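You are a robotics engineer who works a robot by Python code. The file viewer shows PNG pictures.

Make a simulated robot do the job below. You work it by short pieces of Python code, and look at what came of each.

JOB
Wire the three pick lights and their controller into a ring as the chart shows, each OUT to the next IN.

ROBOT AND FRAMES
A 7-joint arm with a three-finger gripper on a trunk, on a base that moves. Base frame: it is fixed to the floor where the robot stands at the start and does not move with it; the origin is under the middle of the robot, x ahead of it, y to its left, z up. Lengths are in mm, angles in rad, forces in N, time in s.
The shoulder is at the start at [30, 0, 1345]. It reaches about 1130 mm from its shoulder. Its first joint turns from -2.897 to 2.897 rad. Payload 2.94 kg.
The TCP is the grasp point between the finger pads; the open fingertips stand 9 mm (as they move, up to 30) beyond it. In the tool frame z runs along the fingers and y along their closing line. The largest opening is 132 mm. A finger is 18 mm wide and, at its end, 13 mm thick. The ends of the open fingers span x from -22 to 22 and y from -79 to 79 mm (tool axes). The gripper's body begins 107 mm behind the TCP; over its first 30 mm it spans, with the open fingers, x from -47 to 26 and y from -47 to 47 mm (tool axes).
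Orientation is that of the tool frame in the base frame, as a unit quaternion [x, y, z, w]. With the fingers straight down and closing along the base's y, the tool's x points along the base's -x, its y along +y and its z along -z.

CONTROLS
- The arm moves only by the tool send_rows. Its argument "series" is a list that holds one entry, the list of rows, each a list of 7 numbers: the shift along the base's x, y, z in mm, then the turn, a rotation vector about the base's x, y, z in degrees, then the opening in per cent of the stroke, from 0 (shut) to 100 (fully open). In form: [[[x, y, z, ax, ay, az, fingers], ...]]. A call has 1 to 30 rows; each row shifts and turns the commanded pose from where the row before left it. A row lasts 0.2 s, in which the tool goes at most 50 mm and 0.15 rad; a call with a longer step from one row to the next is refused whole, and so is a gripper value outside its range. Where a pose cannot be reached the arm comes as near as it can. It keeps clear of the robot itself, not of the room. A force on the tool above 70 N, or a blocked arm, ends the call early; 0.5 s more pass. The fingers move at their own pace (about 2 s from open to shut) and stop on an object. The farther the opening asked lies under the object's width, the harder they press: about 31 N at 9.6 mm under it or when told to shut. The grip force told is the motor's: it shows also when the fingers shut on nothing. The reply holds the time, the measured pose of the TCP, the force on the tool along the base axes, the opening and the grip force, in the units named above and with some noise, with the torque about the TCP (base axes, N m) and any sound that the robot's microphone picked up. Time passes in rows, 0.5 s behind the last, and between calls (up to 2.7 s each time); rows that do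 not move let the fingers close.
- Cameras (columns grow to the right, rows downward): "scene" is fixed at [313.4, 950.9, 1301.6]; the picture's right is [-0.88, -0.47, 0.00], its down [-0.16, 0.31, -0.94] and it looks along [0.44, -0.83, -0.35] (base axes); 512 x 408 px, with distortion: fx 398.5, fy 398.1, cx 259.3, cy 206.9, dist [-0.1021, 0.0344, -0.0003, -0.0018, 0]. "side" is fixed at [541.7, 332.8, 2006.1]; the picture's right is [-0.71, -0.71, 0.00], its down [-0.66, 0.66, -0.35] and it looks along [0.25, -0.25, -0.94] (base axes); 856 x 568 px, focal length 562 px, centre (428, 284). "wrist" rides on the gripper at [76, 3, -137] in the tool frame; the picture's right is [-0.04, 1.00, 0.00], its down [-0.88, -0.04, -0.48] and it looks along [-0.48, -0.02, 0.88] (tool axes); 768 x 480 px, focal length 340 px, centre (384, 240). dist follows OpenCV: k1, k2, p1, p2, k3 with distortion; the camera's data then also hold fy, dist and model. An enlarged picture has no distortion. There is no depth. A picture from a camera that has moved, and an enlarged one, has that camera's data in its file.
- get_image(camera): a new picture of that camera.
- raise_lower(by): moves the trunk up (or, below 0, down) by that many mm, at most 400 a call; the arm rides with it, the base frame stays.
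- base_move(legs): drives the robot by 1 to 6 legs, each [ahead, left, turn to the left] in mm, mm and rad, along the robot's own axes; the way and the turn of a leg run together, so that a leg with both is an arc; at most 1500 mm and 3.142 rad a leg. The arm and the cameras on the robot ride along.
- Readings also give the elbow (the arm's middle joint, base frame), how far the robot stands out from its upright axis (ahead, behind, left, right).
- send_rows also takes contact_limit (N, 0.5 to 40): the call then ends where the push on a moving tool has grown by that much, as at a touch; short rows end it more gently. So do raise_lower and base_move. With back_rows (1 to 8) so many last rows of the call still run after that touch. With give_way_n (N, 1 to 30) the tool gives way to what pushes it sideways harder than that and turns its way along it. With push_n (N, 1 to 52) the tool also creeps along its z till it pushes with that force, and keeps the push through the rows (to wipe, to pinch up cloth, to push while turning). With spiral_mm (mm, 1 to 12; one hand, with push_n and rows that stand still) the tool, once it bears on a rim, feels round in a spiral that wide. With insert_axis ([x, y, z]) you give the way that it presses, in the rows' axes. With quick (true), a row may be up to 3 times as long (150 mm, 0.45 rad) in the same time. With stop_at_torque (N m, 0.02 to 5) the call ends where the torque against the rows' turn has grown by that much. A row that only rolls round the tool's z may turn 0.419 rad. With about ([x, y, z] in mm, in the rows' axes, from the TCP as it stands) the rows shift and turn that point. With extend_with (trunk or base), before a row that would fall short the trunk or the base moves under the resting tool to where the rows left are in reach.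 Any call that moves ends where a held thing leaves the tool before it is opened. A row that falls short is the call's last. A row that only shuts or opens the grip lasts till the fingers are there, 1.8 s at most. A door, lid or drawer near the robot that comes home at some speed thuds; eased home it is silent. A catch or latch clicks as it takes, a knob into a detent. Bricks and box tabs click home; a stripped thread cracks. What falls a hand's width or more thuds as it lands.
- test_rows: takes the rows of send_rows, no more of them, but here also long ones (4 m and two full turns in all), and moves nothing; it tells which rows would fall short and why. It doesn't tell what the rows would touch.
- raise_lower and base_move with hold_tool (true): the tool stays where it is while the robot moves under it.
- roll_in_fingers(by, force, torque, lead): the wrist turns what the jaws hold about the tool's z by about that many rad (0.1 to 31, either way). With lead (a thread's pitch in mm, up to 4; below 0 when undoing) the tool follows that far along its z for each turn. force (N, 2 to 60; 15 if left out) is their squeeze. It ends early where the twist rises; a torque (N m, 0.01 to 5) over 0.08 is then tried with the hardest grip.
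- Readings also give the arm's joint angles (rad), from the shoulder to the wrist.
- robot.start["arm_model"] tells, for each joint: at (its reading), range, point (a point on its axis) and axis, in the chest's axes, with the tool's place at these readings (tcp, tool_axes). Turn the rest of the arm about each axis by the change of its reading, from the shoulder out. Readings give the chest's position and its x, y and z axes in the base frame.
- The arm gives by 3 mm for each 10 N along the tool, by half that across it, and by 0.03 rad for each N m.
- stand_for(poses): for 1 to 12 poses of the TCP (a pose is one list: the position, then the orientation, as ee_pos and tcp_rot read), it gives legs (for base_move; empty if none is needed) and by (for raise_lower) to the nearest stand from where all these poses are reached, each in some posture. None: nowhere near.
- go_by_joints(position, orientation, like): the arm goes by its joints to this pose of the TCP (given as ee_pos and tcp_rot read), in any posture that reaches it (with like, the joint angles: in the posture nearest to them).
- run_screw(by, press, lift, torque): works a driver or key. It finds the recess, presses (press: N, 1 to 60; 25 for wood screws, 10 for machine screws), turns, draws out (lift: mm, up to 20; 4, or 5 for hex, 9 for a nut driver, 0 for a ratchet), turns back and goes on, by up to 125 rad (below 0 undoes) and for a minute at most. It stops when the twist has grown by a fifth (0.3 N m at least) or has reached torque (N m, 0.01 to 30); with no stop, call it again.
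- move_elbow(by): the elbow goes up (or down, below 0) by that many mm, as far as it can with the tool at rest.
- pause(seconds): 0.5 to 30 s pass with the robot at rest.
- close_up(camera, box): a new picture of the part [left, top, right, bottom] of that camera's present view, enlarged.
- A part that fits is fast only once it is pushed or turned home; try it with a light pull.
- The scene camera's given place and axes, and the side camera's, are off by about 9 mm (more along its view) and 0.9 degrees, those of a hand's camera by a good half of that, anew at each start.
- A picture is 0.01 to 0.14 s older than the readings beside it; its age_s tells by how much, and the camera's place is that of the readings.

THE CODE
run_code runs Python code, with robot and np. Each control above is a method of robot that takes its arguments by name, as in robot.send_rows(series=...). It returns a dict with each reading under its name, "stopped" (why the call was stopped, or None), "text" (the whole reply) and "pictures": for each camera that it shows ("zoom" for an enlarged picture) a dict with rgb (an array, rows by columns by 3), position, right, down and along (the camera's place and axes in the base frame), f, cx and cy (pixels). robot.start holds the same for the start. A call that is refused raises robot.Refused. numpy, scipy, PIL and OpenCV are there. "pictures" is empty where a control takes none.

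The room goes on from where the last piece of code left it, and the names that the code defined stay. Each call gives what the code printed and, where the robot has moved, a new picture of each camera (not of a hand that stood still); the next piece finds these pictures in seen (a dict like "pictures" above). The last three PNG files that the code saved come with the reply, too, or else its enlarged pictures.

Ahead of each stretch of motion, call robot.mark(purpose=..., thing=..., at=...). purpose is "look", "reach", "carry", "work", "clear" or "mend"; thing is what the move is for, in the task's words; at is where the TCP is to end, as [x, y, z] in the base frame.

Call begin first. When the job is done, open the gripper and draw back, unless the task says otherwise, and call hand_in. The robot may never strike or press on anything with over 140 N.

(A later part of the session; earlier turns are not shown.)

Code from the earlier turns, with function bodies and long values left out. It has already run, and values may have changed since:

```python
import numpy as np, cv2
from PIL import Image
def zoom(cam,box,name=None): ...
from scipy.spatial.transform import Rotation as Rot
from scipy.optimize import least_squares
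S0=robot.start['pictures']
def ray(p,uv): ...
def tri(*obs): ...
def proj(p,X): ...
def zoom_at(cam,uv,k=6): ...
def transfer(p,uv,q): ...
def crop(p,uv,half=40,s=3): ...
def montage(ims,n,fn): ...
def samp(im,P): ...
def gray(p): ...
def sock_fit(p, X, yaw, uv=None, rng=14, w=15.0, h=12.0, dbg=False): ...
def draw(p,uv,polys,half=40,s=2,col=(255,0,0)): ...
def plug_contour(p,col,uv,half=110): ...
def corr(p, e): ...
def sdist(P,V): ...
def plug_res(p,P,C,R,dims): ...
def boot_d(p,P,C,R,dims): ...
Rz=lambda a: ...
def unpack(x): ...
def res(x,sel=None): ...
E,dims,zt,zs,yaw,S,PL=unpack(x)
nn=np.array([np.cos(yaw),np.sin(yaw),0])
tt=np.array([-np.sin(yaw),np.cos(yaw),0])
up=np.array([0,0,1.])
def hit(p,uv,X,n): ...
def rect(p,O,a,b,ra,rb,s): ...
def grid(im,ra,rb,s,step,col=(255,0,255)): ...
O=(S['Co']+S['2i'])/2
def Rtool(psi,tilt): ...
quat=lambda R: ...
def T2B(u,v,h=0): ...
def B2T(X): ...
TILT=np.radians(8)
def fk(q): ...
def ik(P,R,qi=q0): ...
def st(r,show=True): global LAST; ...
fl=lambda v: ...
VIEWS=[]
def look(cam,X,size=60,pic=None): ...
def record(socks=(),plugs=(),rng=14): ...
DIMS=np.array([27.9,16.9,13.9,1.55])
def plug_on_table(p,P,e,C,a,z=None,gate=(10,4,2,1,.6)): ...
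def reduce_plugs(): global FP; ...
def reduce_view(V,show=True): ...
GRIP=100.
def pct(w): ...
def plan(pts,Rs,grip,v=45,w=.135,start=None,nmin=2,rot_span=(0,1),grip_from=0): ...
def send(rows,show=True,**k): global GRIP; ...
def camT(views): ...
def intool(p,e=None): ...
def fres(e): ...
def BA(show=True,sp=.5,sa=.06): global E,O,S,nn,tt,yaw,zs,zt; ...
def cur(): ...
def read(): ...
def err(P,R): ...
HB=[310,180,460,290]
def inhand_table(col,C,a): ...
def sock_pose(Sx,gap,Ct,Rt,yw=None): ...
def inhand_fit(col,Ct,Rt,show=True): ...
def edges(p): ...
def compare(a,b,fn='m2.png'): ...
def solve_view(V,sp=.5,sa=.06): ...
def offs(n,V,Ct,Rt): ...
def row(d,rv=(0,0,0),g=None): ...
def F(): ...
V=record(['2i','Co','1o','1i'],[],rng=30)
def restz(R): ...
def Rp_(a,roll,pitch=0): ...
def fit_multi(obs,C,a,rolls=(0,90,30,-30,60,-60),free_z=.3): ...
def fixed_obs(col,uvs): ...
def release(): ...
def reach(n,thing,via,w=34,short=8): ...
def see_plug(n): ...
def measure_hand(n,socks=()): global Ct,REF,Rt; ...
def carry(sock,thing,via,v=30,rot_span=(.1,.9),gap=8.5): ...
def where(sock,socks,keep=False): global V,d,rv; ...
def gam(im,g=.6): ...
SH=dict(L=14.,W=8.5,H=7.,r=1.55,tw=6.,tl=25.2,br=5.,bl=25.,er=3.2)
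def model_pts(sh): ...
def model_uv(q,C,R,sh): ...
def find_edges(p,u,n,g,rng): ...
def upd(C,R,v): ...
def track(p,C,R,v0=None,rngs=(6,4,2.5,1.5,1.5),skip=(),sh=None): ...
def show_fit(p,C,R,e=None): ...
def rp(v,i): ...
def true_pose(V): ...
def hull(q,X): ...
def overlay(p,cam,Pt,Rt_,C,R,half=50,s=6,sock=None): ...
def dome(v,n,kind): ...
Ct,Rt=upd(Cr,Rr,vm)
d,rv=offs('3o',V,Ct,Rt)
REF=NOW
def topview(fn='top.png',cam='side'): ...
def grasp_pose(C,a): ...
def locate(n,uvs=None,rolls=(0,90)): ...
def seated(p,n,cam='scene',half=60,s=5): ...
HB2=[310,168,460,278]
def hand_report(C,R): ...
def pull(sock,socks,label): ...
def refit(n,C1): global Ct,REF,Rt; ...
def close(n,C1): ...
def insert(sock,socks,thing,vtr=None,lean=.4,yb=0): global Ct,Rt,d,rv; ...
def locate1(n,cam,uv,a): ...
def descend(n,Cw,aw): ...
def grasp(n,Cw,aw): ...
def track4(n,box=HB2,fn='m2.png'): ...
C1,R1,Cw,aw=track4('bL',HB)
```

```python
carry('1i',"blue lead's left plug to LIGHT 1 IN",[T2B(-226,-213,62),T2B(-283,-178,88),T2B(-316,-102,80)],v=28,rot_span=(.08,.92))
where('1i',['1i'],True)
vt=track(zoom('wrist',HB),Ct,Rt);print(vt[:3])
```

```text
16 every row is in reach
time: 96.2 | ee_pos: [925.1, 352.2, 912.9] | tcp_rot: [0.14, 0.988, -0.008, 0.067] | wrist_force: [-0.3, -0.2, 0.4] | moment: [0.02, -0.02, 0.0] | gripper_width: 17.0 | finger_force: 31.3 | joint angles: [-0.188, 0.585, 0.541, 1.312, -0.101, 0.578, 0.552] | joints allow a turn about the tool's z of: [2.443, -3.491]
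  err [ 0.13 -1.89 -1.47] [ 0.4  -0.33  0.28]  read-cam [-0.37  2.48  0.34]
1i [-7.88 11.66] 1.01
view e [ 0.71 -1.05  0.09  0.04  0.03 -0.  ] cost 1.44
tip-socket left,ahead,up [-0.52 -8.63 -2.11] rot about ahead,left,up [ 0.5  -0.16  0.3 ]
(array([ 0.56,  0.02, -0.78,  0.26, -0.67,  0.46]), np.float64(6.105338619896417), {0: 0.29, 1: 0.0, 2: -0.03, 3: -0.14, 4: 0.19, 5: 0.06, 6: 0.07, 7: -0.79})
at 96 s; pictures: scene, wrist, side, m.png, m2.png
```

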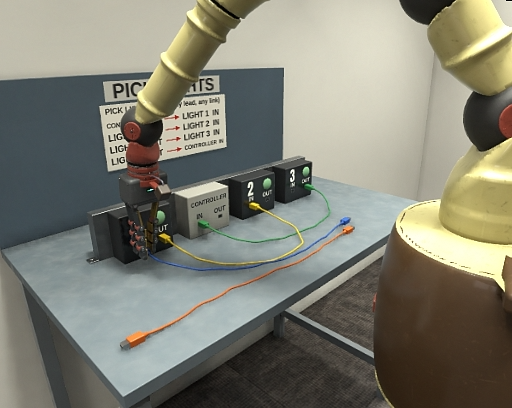

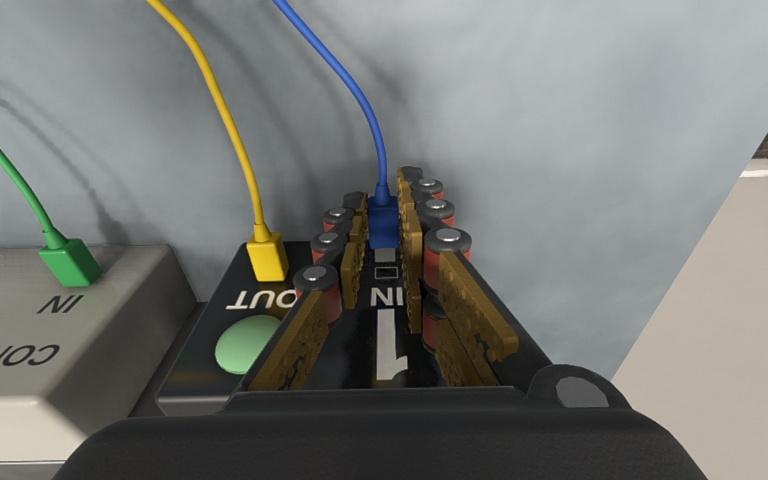

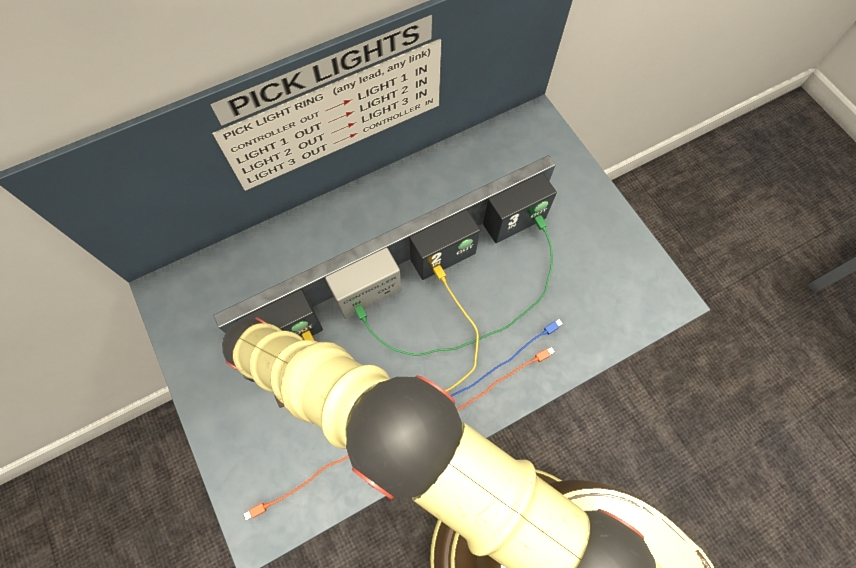

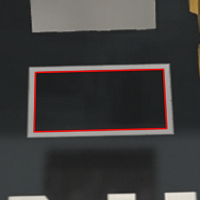

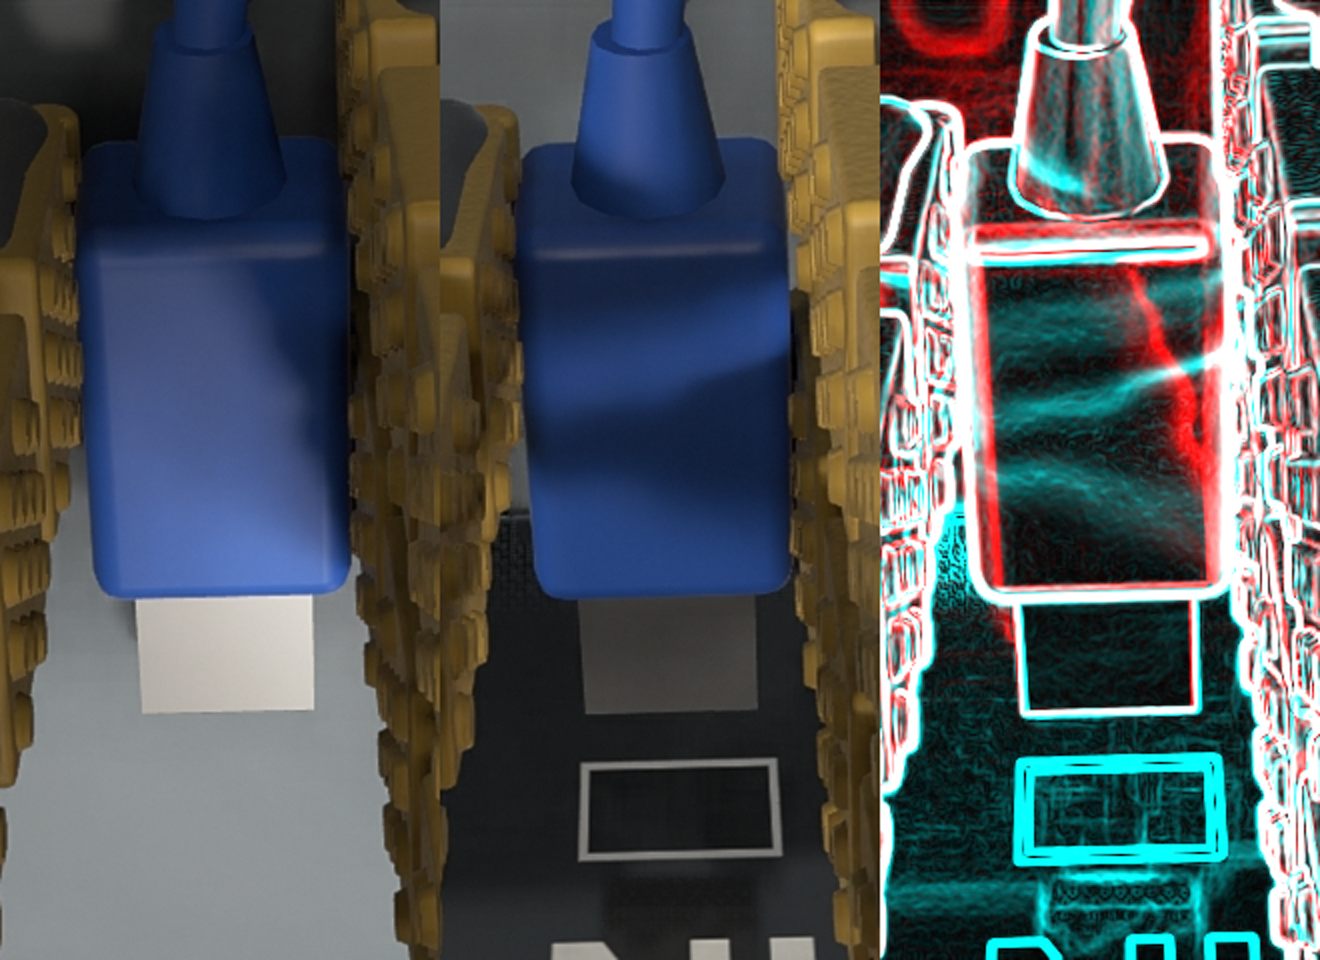

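```python
Vt=VIEWS[5];qt_=corr(Vt['pic'],E['wrist']+Vt['e']);SC=5
EXT={'i':(-12,12),'o':(-23,23)}
TPL={k:rect(qt_,S['1'+k],-tt,up,EXT[k],(11,29),SC).astype(np.float32).mean(2) for k in 'io'}
def label(n,pic):
    X=S[n]+up*20;p=look('wrist',X,70,pic);q=corr(p,E['wrist']);a,b=EXT[n[1]];m=8
    im=rect(q,S[n],-tt,up,(a-m,b+m),(11-m,29+m),SC);g=cv2.GaussianBlur(im.astype(np.float32).mean(2),(0,0),1.5)
    c=cv2.matchTemplate(g,TPL[n[1]],cv2.TM_CCOEFF_NORMED)*(-1 if n[0]=='C' else 1);j,i=np.unravel_index(c[1:-1,1:-1].argmax(),np.array(c.shape)-2);j+=1;i+=1
    di=.5*(c[j,i-1]-c[j,i+1])/(c[j,i-1]-2*c[j,i]+c[j,i+1]);dj=.5*(c[j-1,i]-c[j+1,i])/(c[j-1,i]-2*c[j,i]+c[j+1,i])
    sh=-tt*((i+di)/SC-m)-up*((j+dj)/SC-m)
    return p,proj(q,X+sh)[0],X,c[j,i]
def where(sock,socks,keep=False):
    global d,rv,V
    ss=[s for s in socks if s[0]!='L']
    if ss: V=record(ss,[],rng=32);VIEWS.pop()
    else: V=dict(sock={},plug={},pic=robot.get_image(camera='wrist')['pictures']['wrist'],pose=cur())
    ob=[(p,c,S[n],.4) for n,(p,c,Q) in V['sock'].items()]
    for s in socks:
        if s[0]=='L':
            p,c,X,sc_=label(s[1:],V['pic']);print(s,round(sc_,2),end=' ')
            if sc_>.6: ob.append((p,c,X,.7))
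    o=least_squares(lambda ev:np.concatenate([(proj(corr(p,E['wrist']+ev),X)[0]-c)/s for p,c,X,s in ob]+[ev/np.array([.9]*3+[.08]*3)]),np.zeros(6))
    V['e']=o.x;print('view e',o.x,'cost',round(o.cost,2))
    d,rv=offs(sock,V,Ct,Rt);compare(REF,zoom('wrist',HB))
where('1i',['1i','L1i','L1o','LCi'])
where('1i',['L1i','L1o','LCi'])
```

```text
1i [-7.91 11.65] 1.0
L1i 0.95 L1o 0.91 LCi 0.95 view e [ 0.58 -1.32 -1.98  0.02  0.04  0.09] cost 17.48
tip-socket left,ahead,up [ -0.58 -10.01  -0.55] rot about ahead,left,up [ 0.57 -0.18  0.24]
L1i 0.95 L1o 0.91 LCi 0.95 view e [ 0.58 -1.21 -1.12  0.03 -0.07  0.08] cost 4.59
tip-socket left,ahead,up [-1.02 -9.45 -1.2 ] rot about ahead,left,up [ 0.47 -0.17  0.18]
at 96 s; pictures: m.png, m2.png
```

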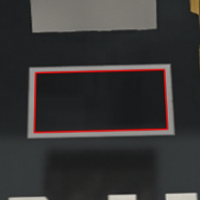

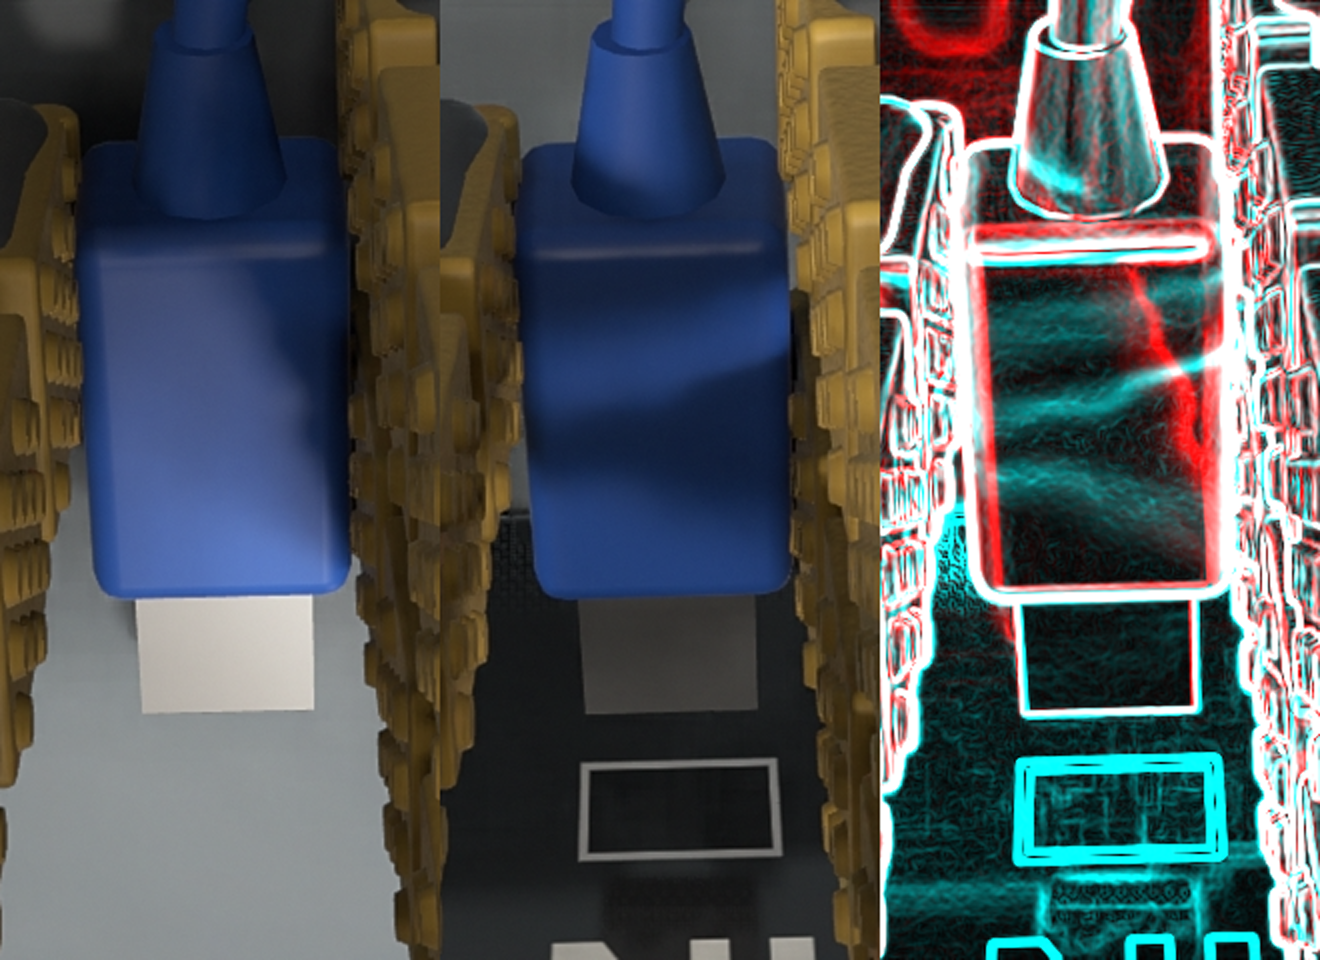

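```python
TPL={k:cv2.GaussianBlur(rect(corr(Vt['sock']['1'+k][0],E['wrist']+Vt['e']),S['1'+k],-tt,up,EXT[k],(11,29),SC).astype(np.float32).mean(2),(0,0),1.5) for k in 'io'}
Image.fromarray(np.hstack([TPL['i'],TPL['o']]).astype(np.uint8)).save('m3.png')
where('1i',['L1i','L1o','LCi'])
where('1i',['1i','L1i','L1o','LCi'])
```

```text
L1i 0.98 L1o 0.92 LCi 0.98 view e [ 0.58 -1.21 -1.1   0.03 -0.08  0.08] cost 4.7
tip-socket left,ahead,up [-1.02 -9.44 -1.22] rot about ahead,left,up [ 0.46 -0.17  0.18]
1i [-7.88 11.66] 1.01
L1i 0.98 L1o 0.92 LCi 0.98 view e [ 0.58 -1.32 -1.97  0.02  0.04  0.09] cost 17.72
tip-socket left,ahead,up [ -0.58 -10.    -0.57] rot about ahead,left,up [ 0.57 -0.18  0.24]
at 96 s; pictures: m3.png, m.png, m2.png
```

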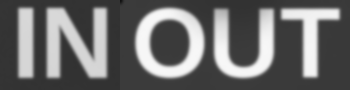

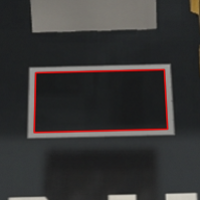

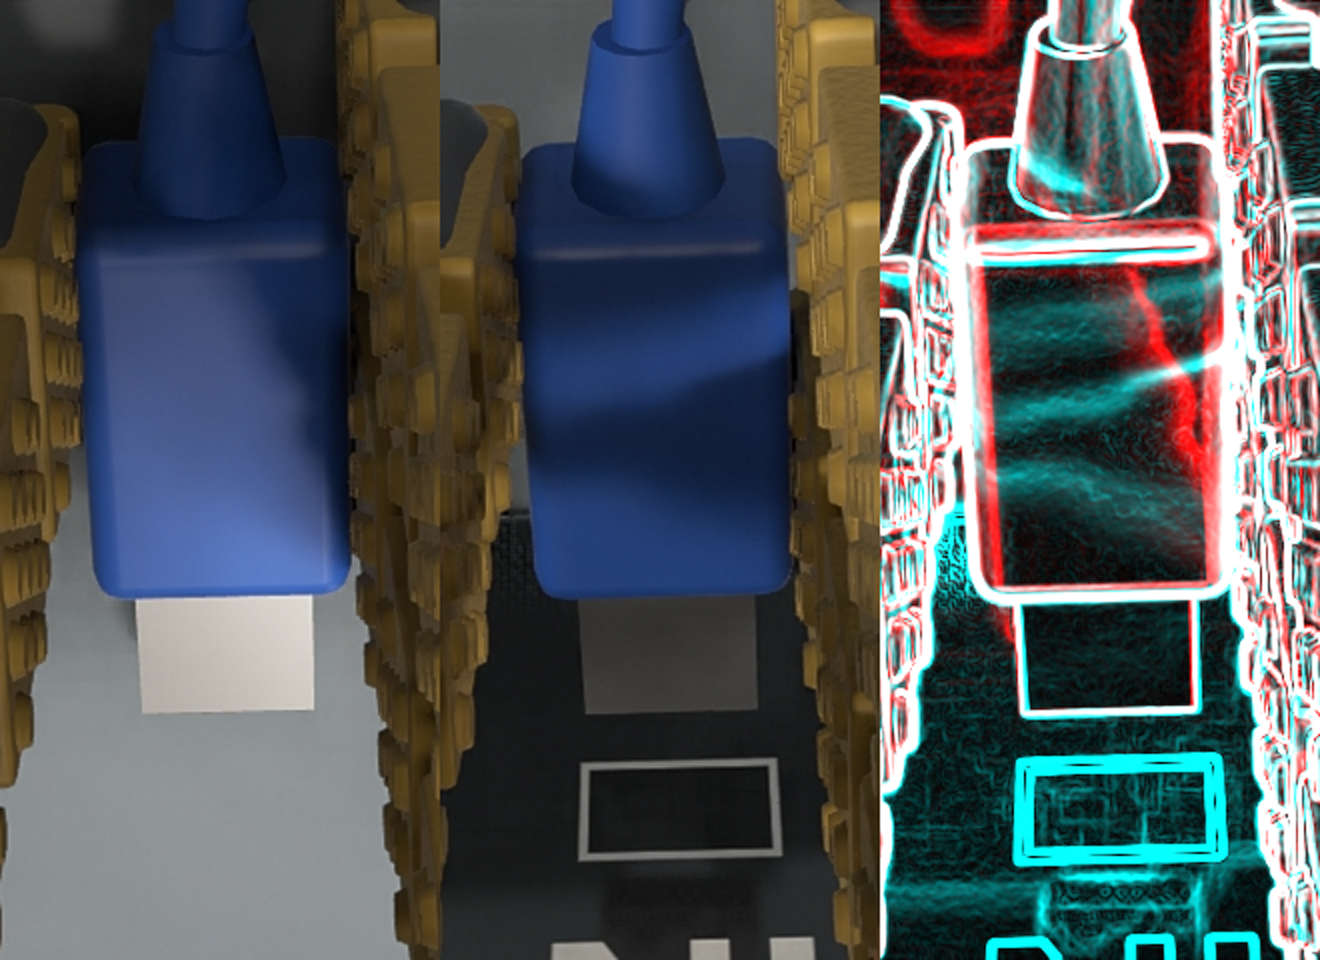

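```python
LD=.55
TPL={k:cv2.GaussianBlur(rect(corr(Vt['sock']['1'+k][0],E['wrist']+Vt['e']),S['1'+k]+nn*LD,-tt,up,EXT[k],(11,29),SC).astype(np.float32).mean(2),(0,0),1.5) for k in 'io'}
def label(n,pic):
    X=S[n]+up*20+nn*LD;p=look('wrist',X,70,pic);q=corr(p,E['wrist']);a,b=EXT[n[1]];m=8
    im=rect(q,S[n]+nn*LD,-tt,up,(a-m,b+m),(11-m,29+m),SC);g=cv2.GaussianBlur(im.astype(np.float32).mean(2),(0,0),1.5)
    c=cv2.matchTemplate(g,TPL[n[1]],cv2.TM_CCOEFF_NORMED)*(-1 if n[0]=='C' else 1);j,i=np.unravel_index(c[1:-1,1:-1].argmax(),np.array(c.shape)-2);j+=1;i+=1
    di=.5*(c[j,i-1]-c[j,i+1])/(c[j,i-1]-2*c[j,i]+c[j,i+1]);dj=.5*(c[j-1,i]-c[j+1,i])/(c[j-1,i]-2*c[j,i]+c[j+1,i])
    sh=-tt*((i+di)/SC-m)-up*((j+dj)/SC-m)
    return p,proj(q,X+sh)[0],X,c[j,i]
where('1i',['L1i','L1o','LCi']);dA=d.copy()
where('1i',['1i','L1i','L1o','LCi'])
if np.linalg.norm(d-dA)<.5:
    ok=insert('1i',['L1i','L1o','LCi'],"blue lead's plug into LIGHT 1 IN",vt[0]*[.5,1,.5,0,.5,.7]);print(ok)
    if ok and d@nn>12.5: pull('1i',['L1i','L1o','LCi'],'LIGHT 1 IN')
```

```text
L1i 0.98 L1o 0.92 LCi 0.98 view e [ 0.94 -1.13 -0.66  0.03  0.01  0.06] cost 2.2
tip-socket left,ahead,up [-0.36 -9.1  -1.53] rot about ahead,left,up [ 0.52 -0.17  0.24]
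1i [-7.91 11.65] 1.01
L1i 0.98 L1o 0.92 LCi 0.98 view e [ 0.93 -1.11 -0.44  0.04 -0.02  0.05] cost 3.23
tip-socket left,ahead,up [-0.48 -8.97 -1.71] rot about ahead,left,up [ 0.49 -0.16  0.23]
tip-socket left,ahead,up [-0.3  -8.7  -1.94] rot about ahead,left,up [ 0.49 -0.5   0.55]
time: 98.2 | ee_pos: [941.2, 347.6, 914.6] | tcp_rot: [0.142, 0.988, -0.012, 0.064] | wrist_force: [-4.5, 0.8, 1.0] | moment: [0.01, 0.08, -0.01] | gripper_width: 17.0 | finger_force: 31.4 | joint angles: [-0.182, 0.627, 0.517, 1.262, -0.11, 0.623, 0.553] | joints allow a turn about the tool's z of: [2.443, -3.491]
F left,ahead,up [-0.53 -4.54  1.  ]
L1i 0.96 L1o 0.97 LCi 0.99 view e [-0.06 -0.61  0.18  0.02  0.01  0.03] cost 0.37
tip-socket left,ahead,up [-0.03  7.27 -0.19] rot about ahead,left,up [-0.21 -0.12  0.17]
time: 101.8 | ee_pos: [946.8, 346.2, 914.3] | tcp_rot: [0.144, 0.988, -0.013, 0.058] | wrist_force: [-5.6, 1.7, 1.8] | moment: [0.02, 0.15, 0.07] | gripper_width: 17.3 | finger_force: 31.2 | joint angles: [-0.176, 0.649, 0.503, 1.236, -0.101, 0.651, 0.539] | joints allow a turn about the tool's z of: [2.443, -3.491] | heard: snap | stopped in row 14: the force on the tool changed by as much as was asked; the commanded pose now lies on the row's line, as far along as the tool got
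F left,ahead,up [ 0.02 -5.85  1.8 ]
L1i 0.91 L1o 0.97 LCi 0.99 view e [ 0.31 -1.09  0.57  0.03 -0.01  0.01] cost 1.3
tip-socket left,ahead,up [ 0.18 13.52 -0.45] rot about ahead,left,up [-0.35  0.53  0.25]
True
time: 102.6 | ee_pos: [946.8, 345.1, 913.8] | tcp_rot: [0.142, 0.987, -0.013, 0.071] | wrist_force: [5.1, -1.7, -0.6] | mean force: [5.64, -1.79, 0.01] | moment: [-0.08, -0.07, 0.0] | gripper_width: 17.3 | finger_force: 30.9 | joint angles: [-0.182, 0.625, 0.518, 1.26, -0.12, 0.609, 0.56] | joints allow a turn about the tool's z of: [2.443, -3.491]
F left,ahead,up [-0.16  5.37 -0.6 ]
L1i 0.91 L1o 0.97 LCi 0.99 view e [ 0.31 -0.23 -0.76  0.   -0.03 -0.02] cost 0.68
tip-socket left,ahead,up [ 0.11 13.45 -0.37] rot about ahead,left,up [-0.05 -0.92  0.24]
at 103 s; pictures: scene, wrist, side, m.png, m2.png
```

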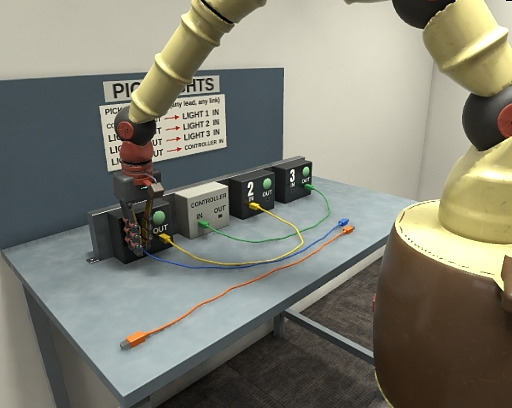

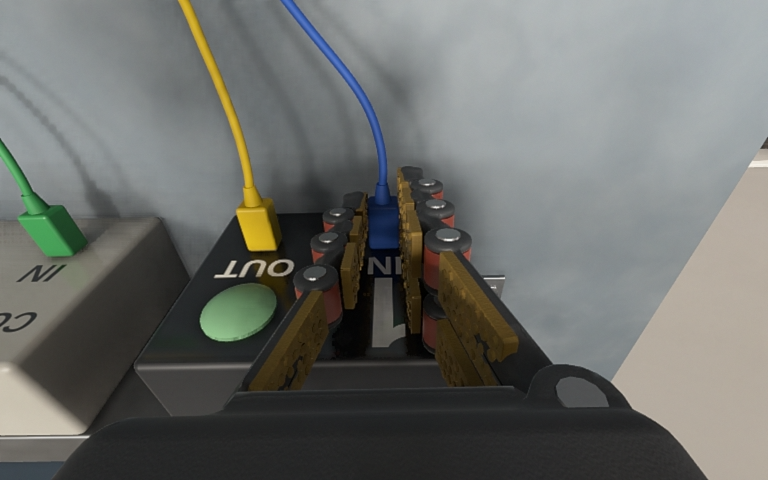

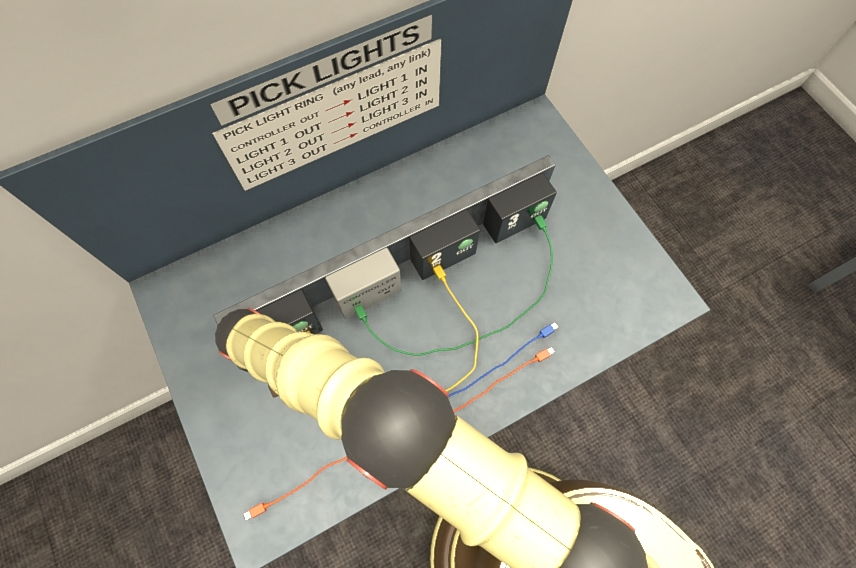

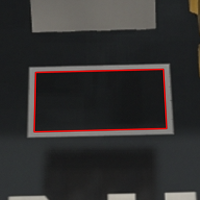

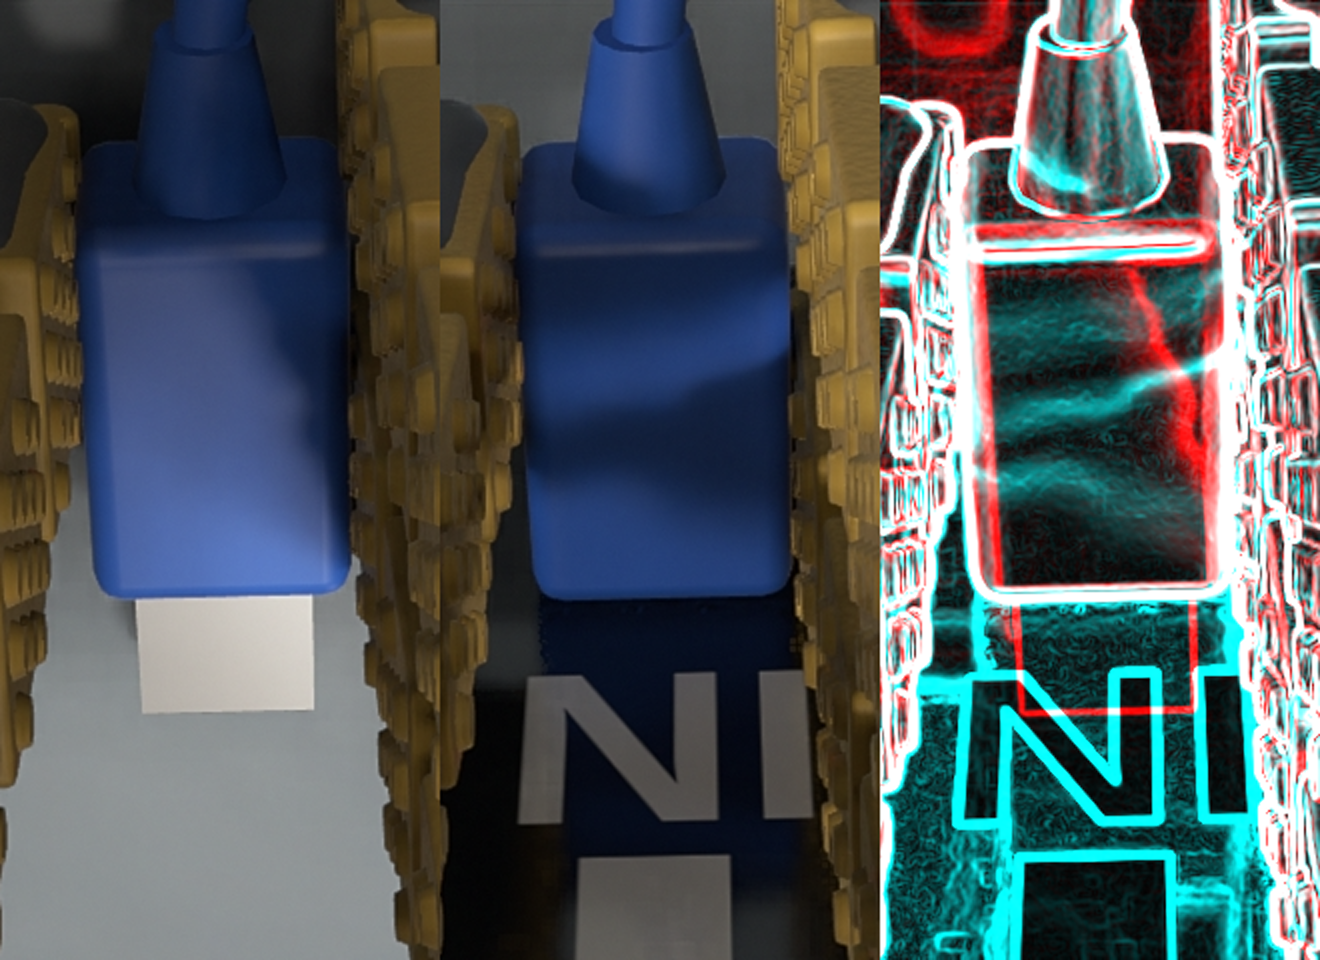

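```python
def seat_fit(n,col,cams_=('scene','side','wrist'),ev=None):
    obs=[];ims=[];C0=S[n]-nn*13.5;R0=Rz(yaw)
    for cam in cams_:
        p=look(cam,C0,70);q=corr(p,E[cam]+(ev if cam=='wrist' else 0));uv=proj(q,C0)[0];k=q['f']/((C0-q['position'])@q['along'])
        obs.append((q,plug_contour(p,col,uv,30*k),uv,k))
    v=np.zeros(6)
    for g in(2.5,1.2,.6):
        ss=[]
        for q,P,uv,k in obs:
            dd,k=plug_res(q,P,*upd(C0,R0,v),DIMS);ss.append((boot_d(q,P,*upd(C0,R0,v),DIMS)>k)&(np.abs(dd)<k*g))
        o=least_squares(lambda v:np.concatenate([plug_res(q,P[s],*upd(C0,R0,v),DIMS)[0]/k/.4 for (q,P,uv,k),s in zip(obs,ss)]+[v/[2,1,1,3,3,3]]),v,loss='soft_l1',f_scale=.5);v=o.x
    C,R=upd(C0,R0,v);print(n,col,'depth',round((C+R[:,0]*27-S[n])@nn,2),'shift/turn',v)
    for q,P,uv,k in obs:
        p2=dict(q);p2['rgb']=gam(q['rgb']);ims.append(cv2.resize(draw(p2,uv,[],28*k,200/28/k),(400,400)))
    return ims
ims=seat_fit('1o','y',('scene','wrist'),V['e'])+seat_fit('Ci','g',('scene','wrist'),V['e'])+seat_fit('2i','y',('scene','side'))+seat_fit('3o','g',('scene','side'))
montage(ims,4,'m.png')
b=locate('bR',{'scene':(343,222),'side':(548,331)})
topview('top.png','scene');
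```

```text
1o y depth 12.33 shift/turn [-1.17 -0.17 -0.02 -0.25 -0.98  0.26]
Ci g depth 12.76 shift/turn [-0.73  0.67  0.45 -1.28  0.66 -0.88]
2i y depth 13.7 shift/turn [ 0.2   0.01 -0.07 -0.55 -0.67  0.86]
3o g depth 12.26 shift/turn [-1.18  1.13 -0.28 -1.6  -3.25 -1.99]
0 0.116 233 [ 203.68 -230.57    7.01] [-102.08    1.07    0.62] -0.2
90 0.233 200 [ 203.33 -230.59    7.04] [-102.6    77.12    0.29] -2.5
at 103 s; pictures: m.png, m3.png, top.png
```

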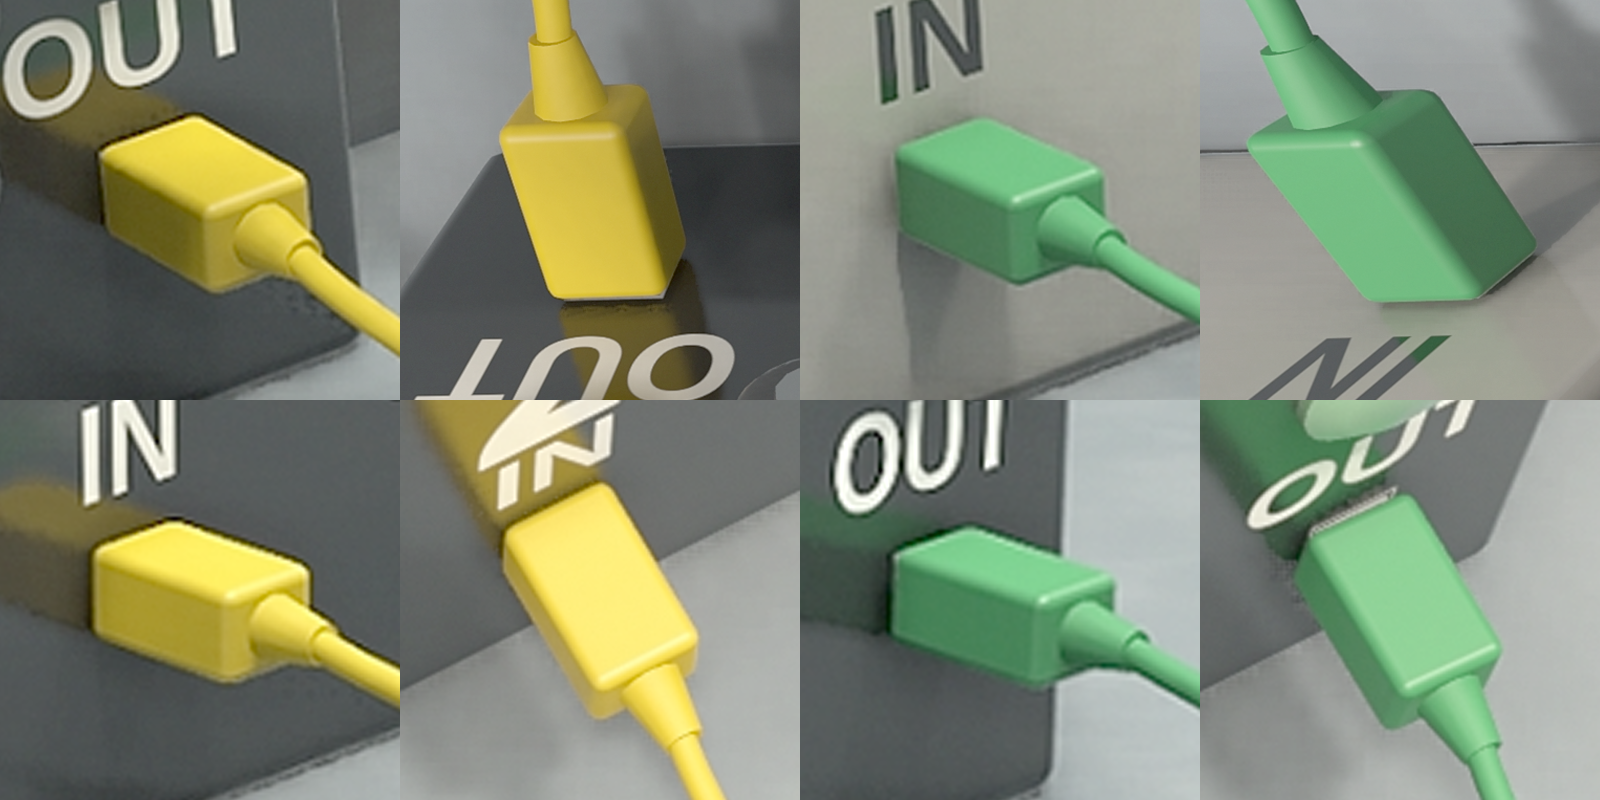

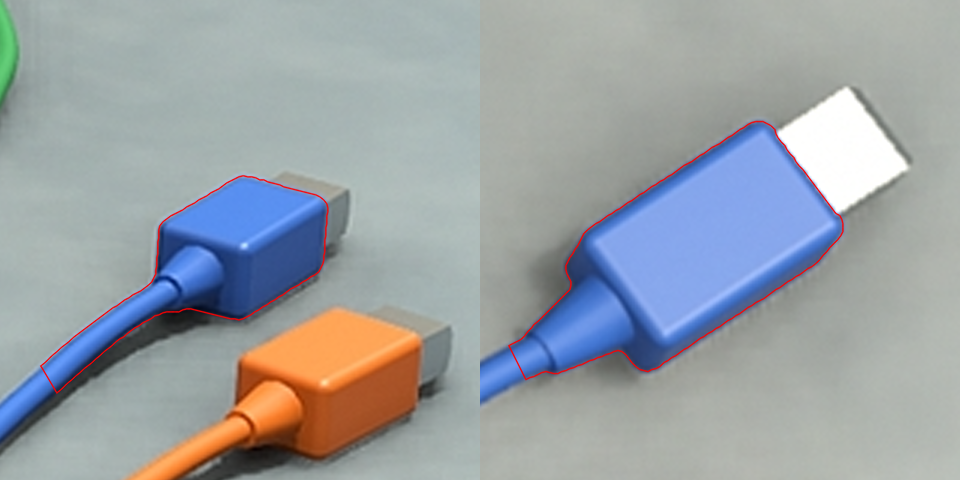

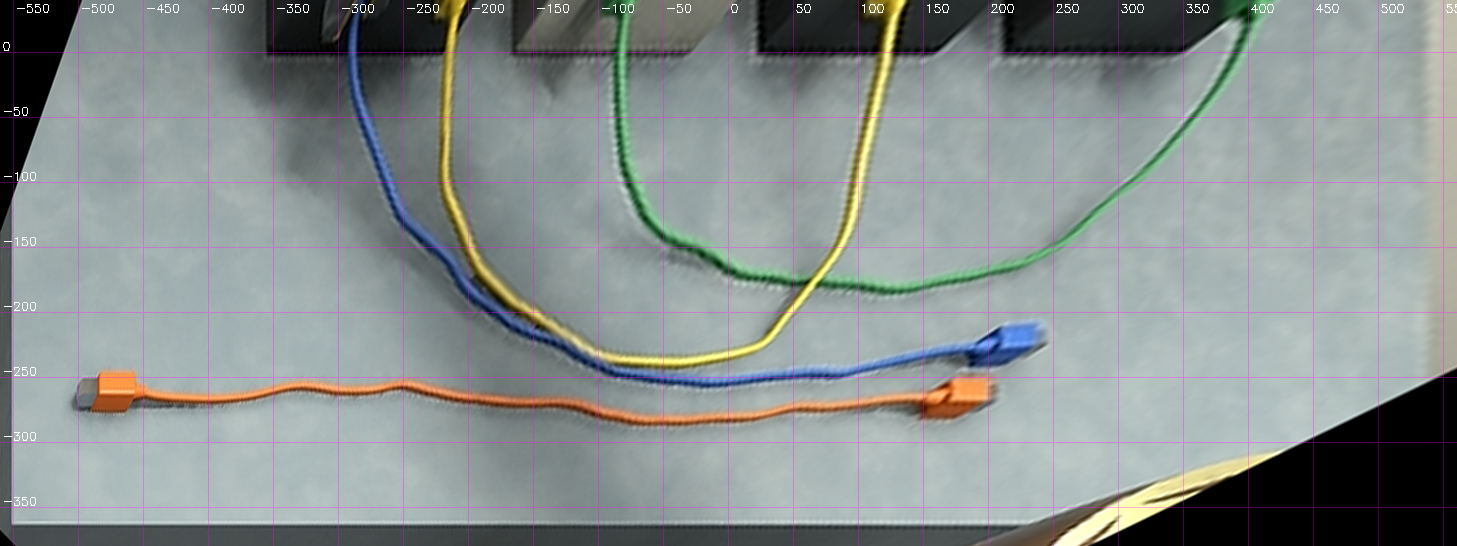

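```python
release()
C,a=reach('bR',"blue lead's right plug",[T2B(-285,-85,128),T2B(-60,-175,138),T2B(155,-226,122)],w=27,short=14)
C1,R1,Cw,aw=track4('bR',[310,162,460,272]);print(Cw,PL['bR'])
```

```text
time: 105.5 | ee_pos: [924.7, 352.5, 944.6] | tcp_rot: [0.142, 0.988, -0.014, 0.064] | wrist_force: [0.5, -0.5, 0.2] | moment: [0.03, -0.02, 0.03] | gripper_width: 34.1 | finger_force: 0.0 | joint angles: [-0.194, 0.548, 0.52, 1.318, -0.113, 0.639, 0.567] | joints allow a turn about the tool's z of: [2.443, -3.491]
19 every row is in reach
time: 109.8 | ee_pos: [602.6, -85.6, 896.0] | tcp_rot: [0.776, 0.627, -0.053, 0.043] | wrist_force: [0.1, 0.1, -0.4] | moment: [0.03, -0.02, 0.01] | gripper_width: 27.0 | finger_force: 0.2 | joint angles: [0.679, 0.19, 0.827, 1.721, -0.356, 0.356, 1.436] | joints allow a turn about the tool's z of: [1.571, -4.538]
  err [ 0.78 -1.17  0.73] [-0.   -0.11 -0.05]  read-cam [-0.52  1.42 -0.44]
bR moved [ 0.26 -1.69  0.  ] -0.19 fit 0.103 0.01
edge fit [-0.21  0.01  0.58  0.15] 5.4
[600.16 -98.98 855.7 ] (array([600.11, -99.18, 855.11]), np.float64(-1.7850057311029877))
at 110 s; pictures: scene, wrist, side, m.png, m2.png
```

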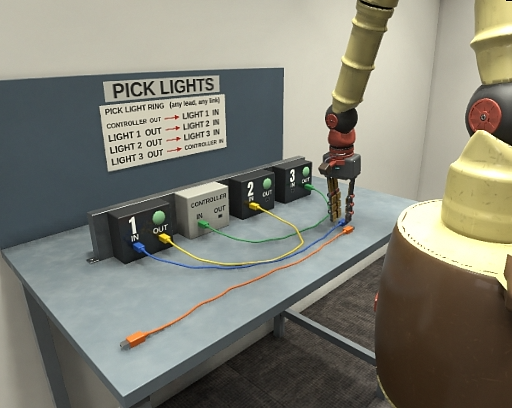

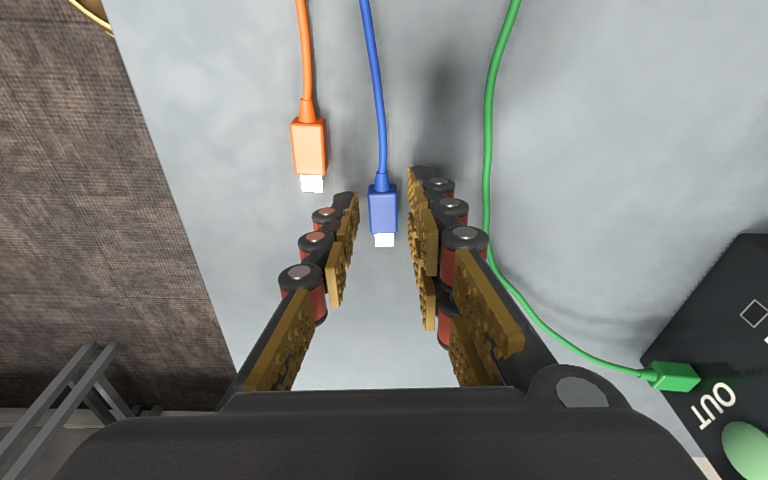

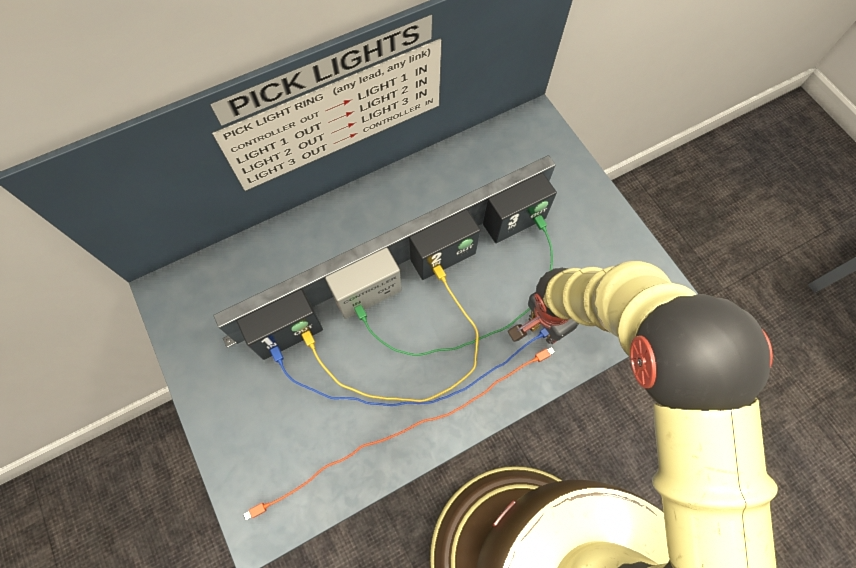

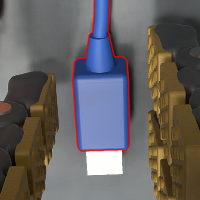

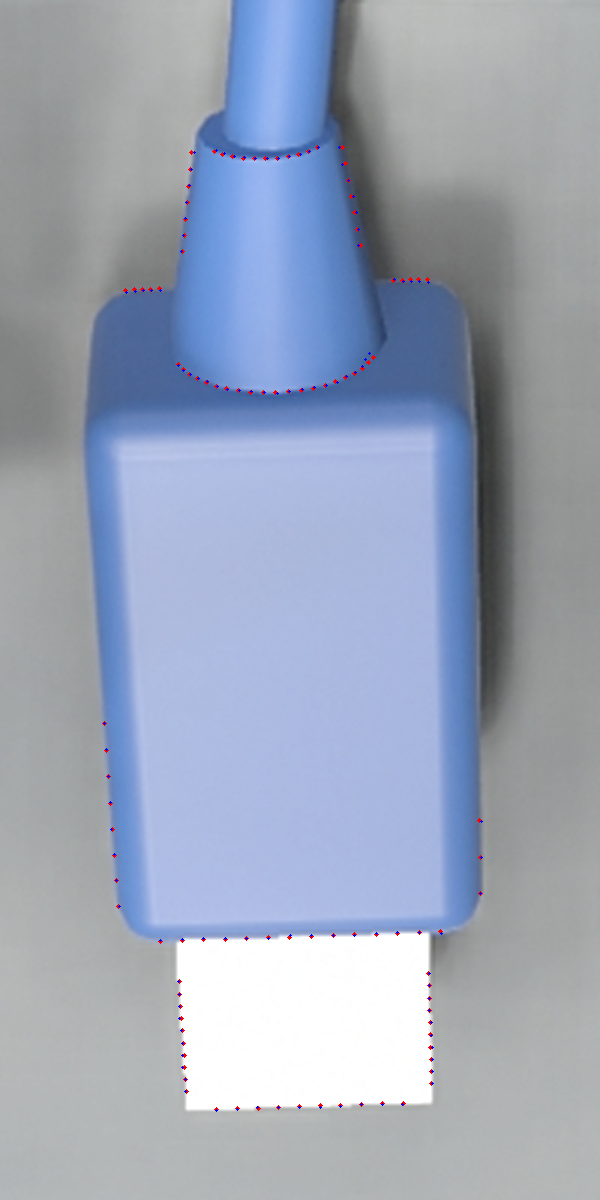

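```python
def descend(n,Cw,aw):
    G=Cw-Rz(aw)[:,0]*12.2+up*26.8;Rg=Rtool(aw,TILT);R=cur()[1]
    if np.linalg.norm(Rot.from_matrix(Rg@R.T).as_rotvec())<np.radians(.9):Rg=R
    send(plan([G],Rg,min(GRIP,pct(27)),v=6))
    C1,R1,Cw,aw=track4(n,HB);hand_report(C1,R1)
    return C1,R1,Cw,aw
montage(seat_fit('3o','g',('scene','side','wrist'),np.zeros(6)),3,'m3.png')
Cw,aw,C1=grasp('bR',Cw,aw)
```

```text
3o g depth 11.16 shift/turn [-2.28  2.08  2.03  0.07 -2.78 -2.36]
time: 111.0 | ee_pos: [602.5, -86.9, 882.0] | tcp_rot: [0.776, 0.626, -0.053, 0.046] | wrist_force: [1.7, -0.7, 1.3] | moment: [0.04, -0.09, -0.03] | gripper_width: 27.0 | finger_force: 0.1 | joint angles: [0.682, 0.211, 0.848, 1.702, -0.379, 0.332, 1.456] | joints allow a turn about the tool's z of: [1.571, -4.712]
edge fit [-0.17 -0.34  0.19  0.22] 6.1
in hand [-7.38 -0.29 28.66] fwd 11.3 below 27.36 rot [-0.2  -0.01 -0.02]
NOT CLOSED
at 111 s; pictures: scene, wrist, side, m3.png, m2.png
```

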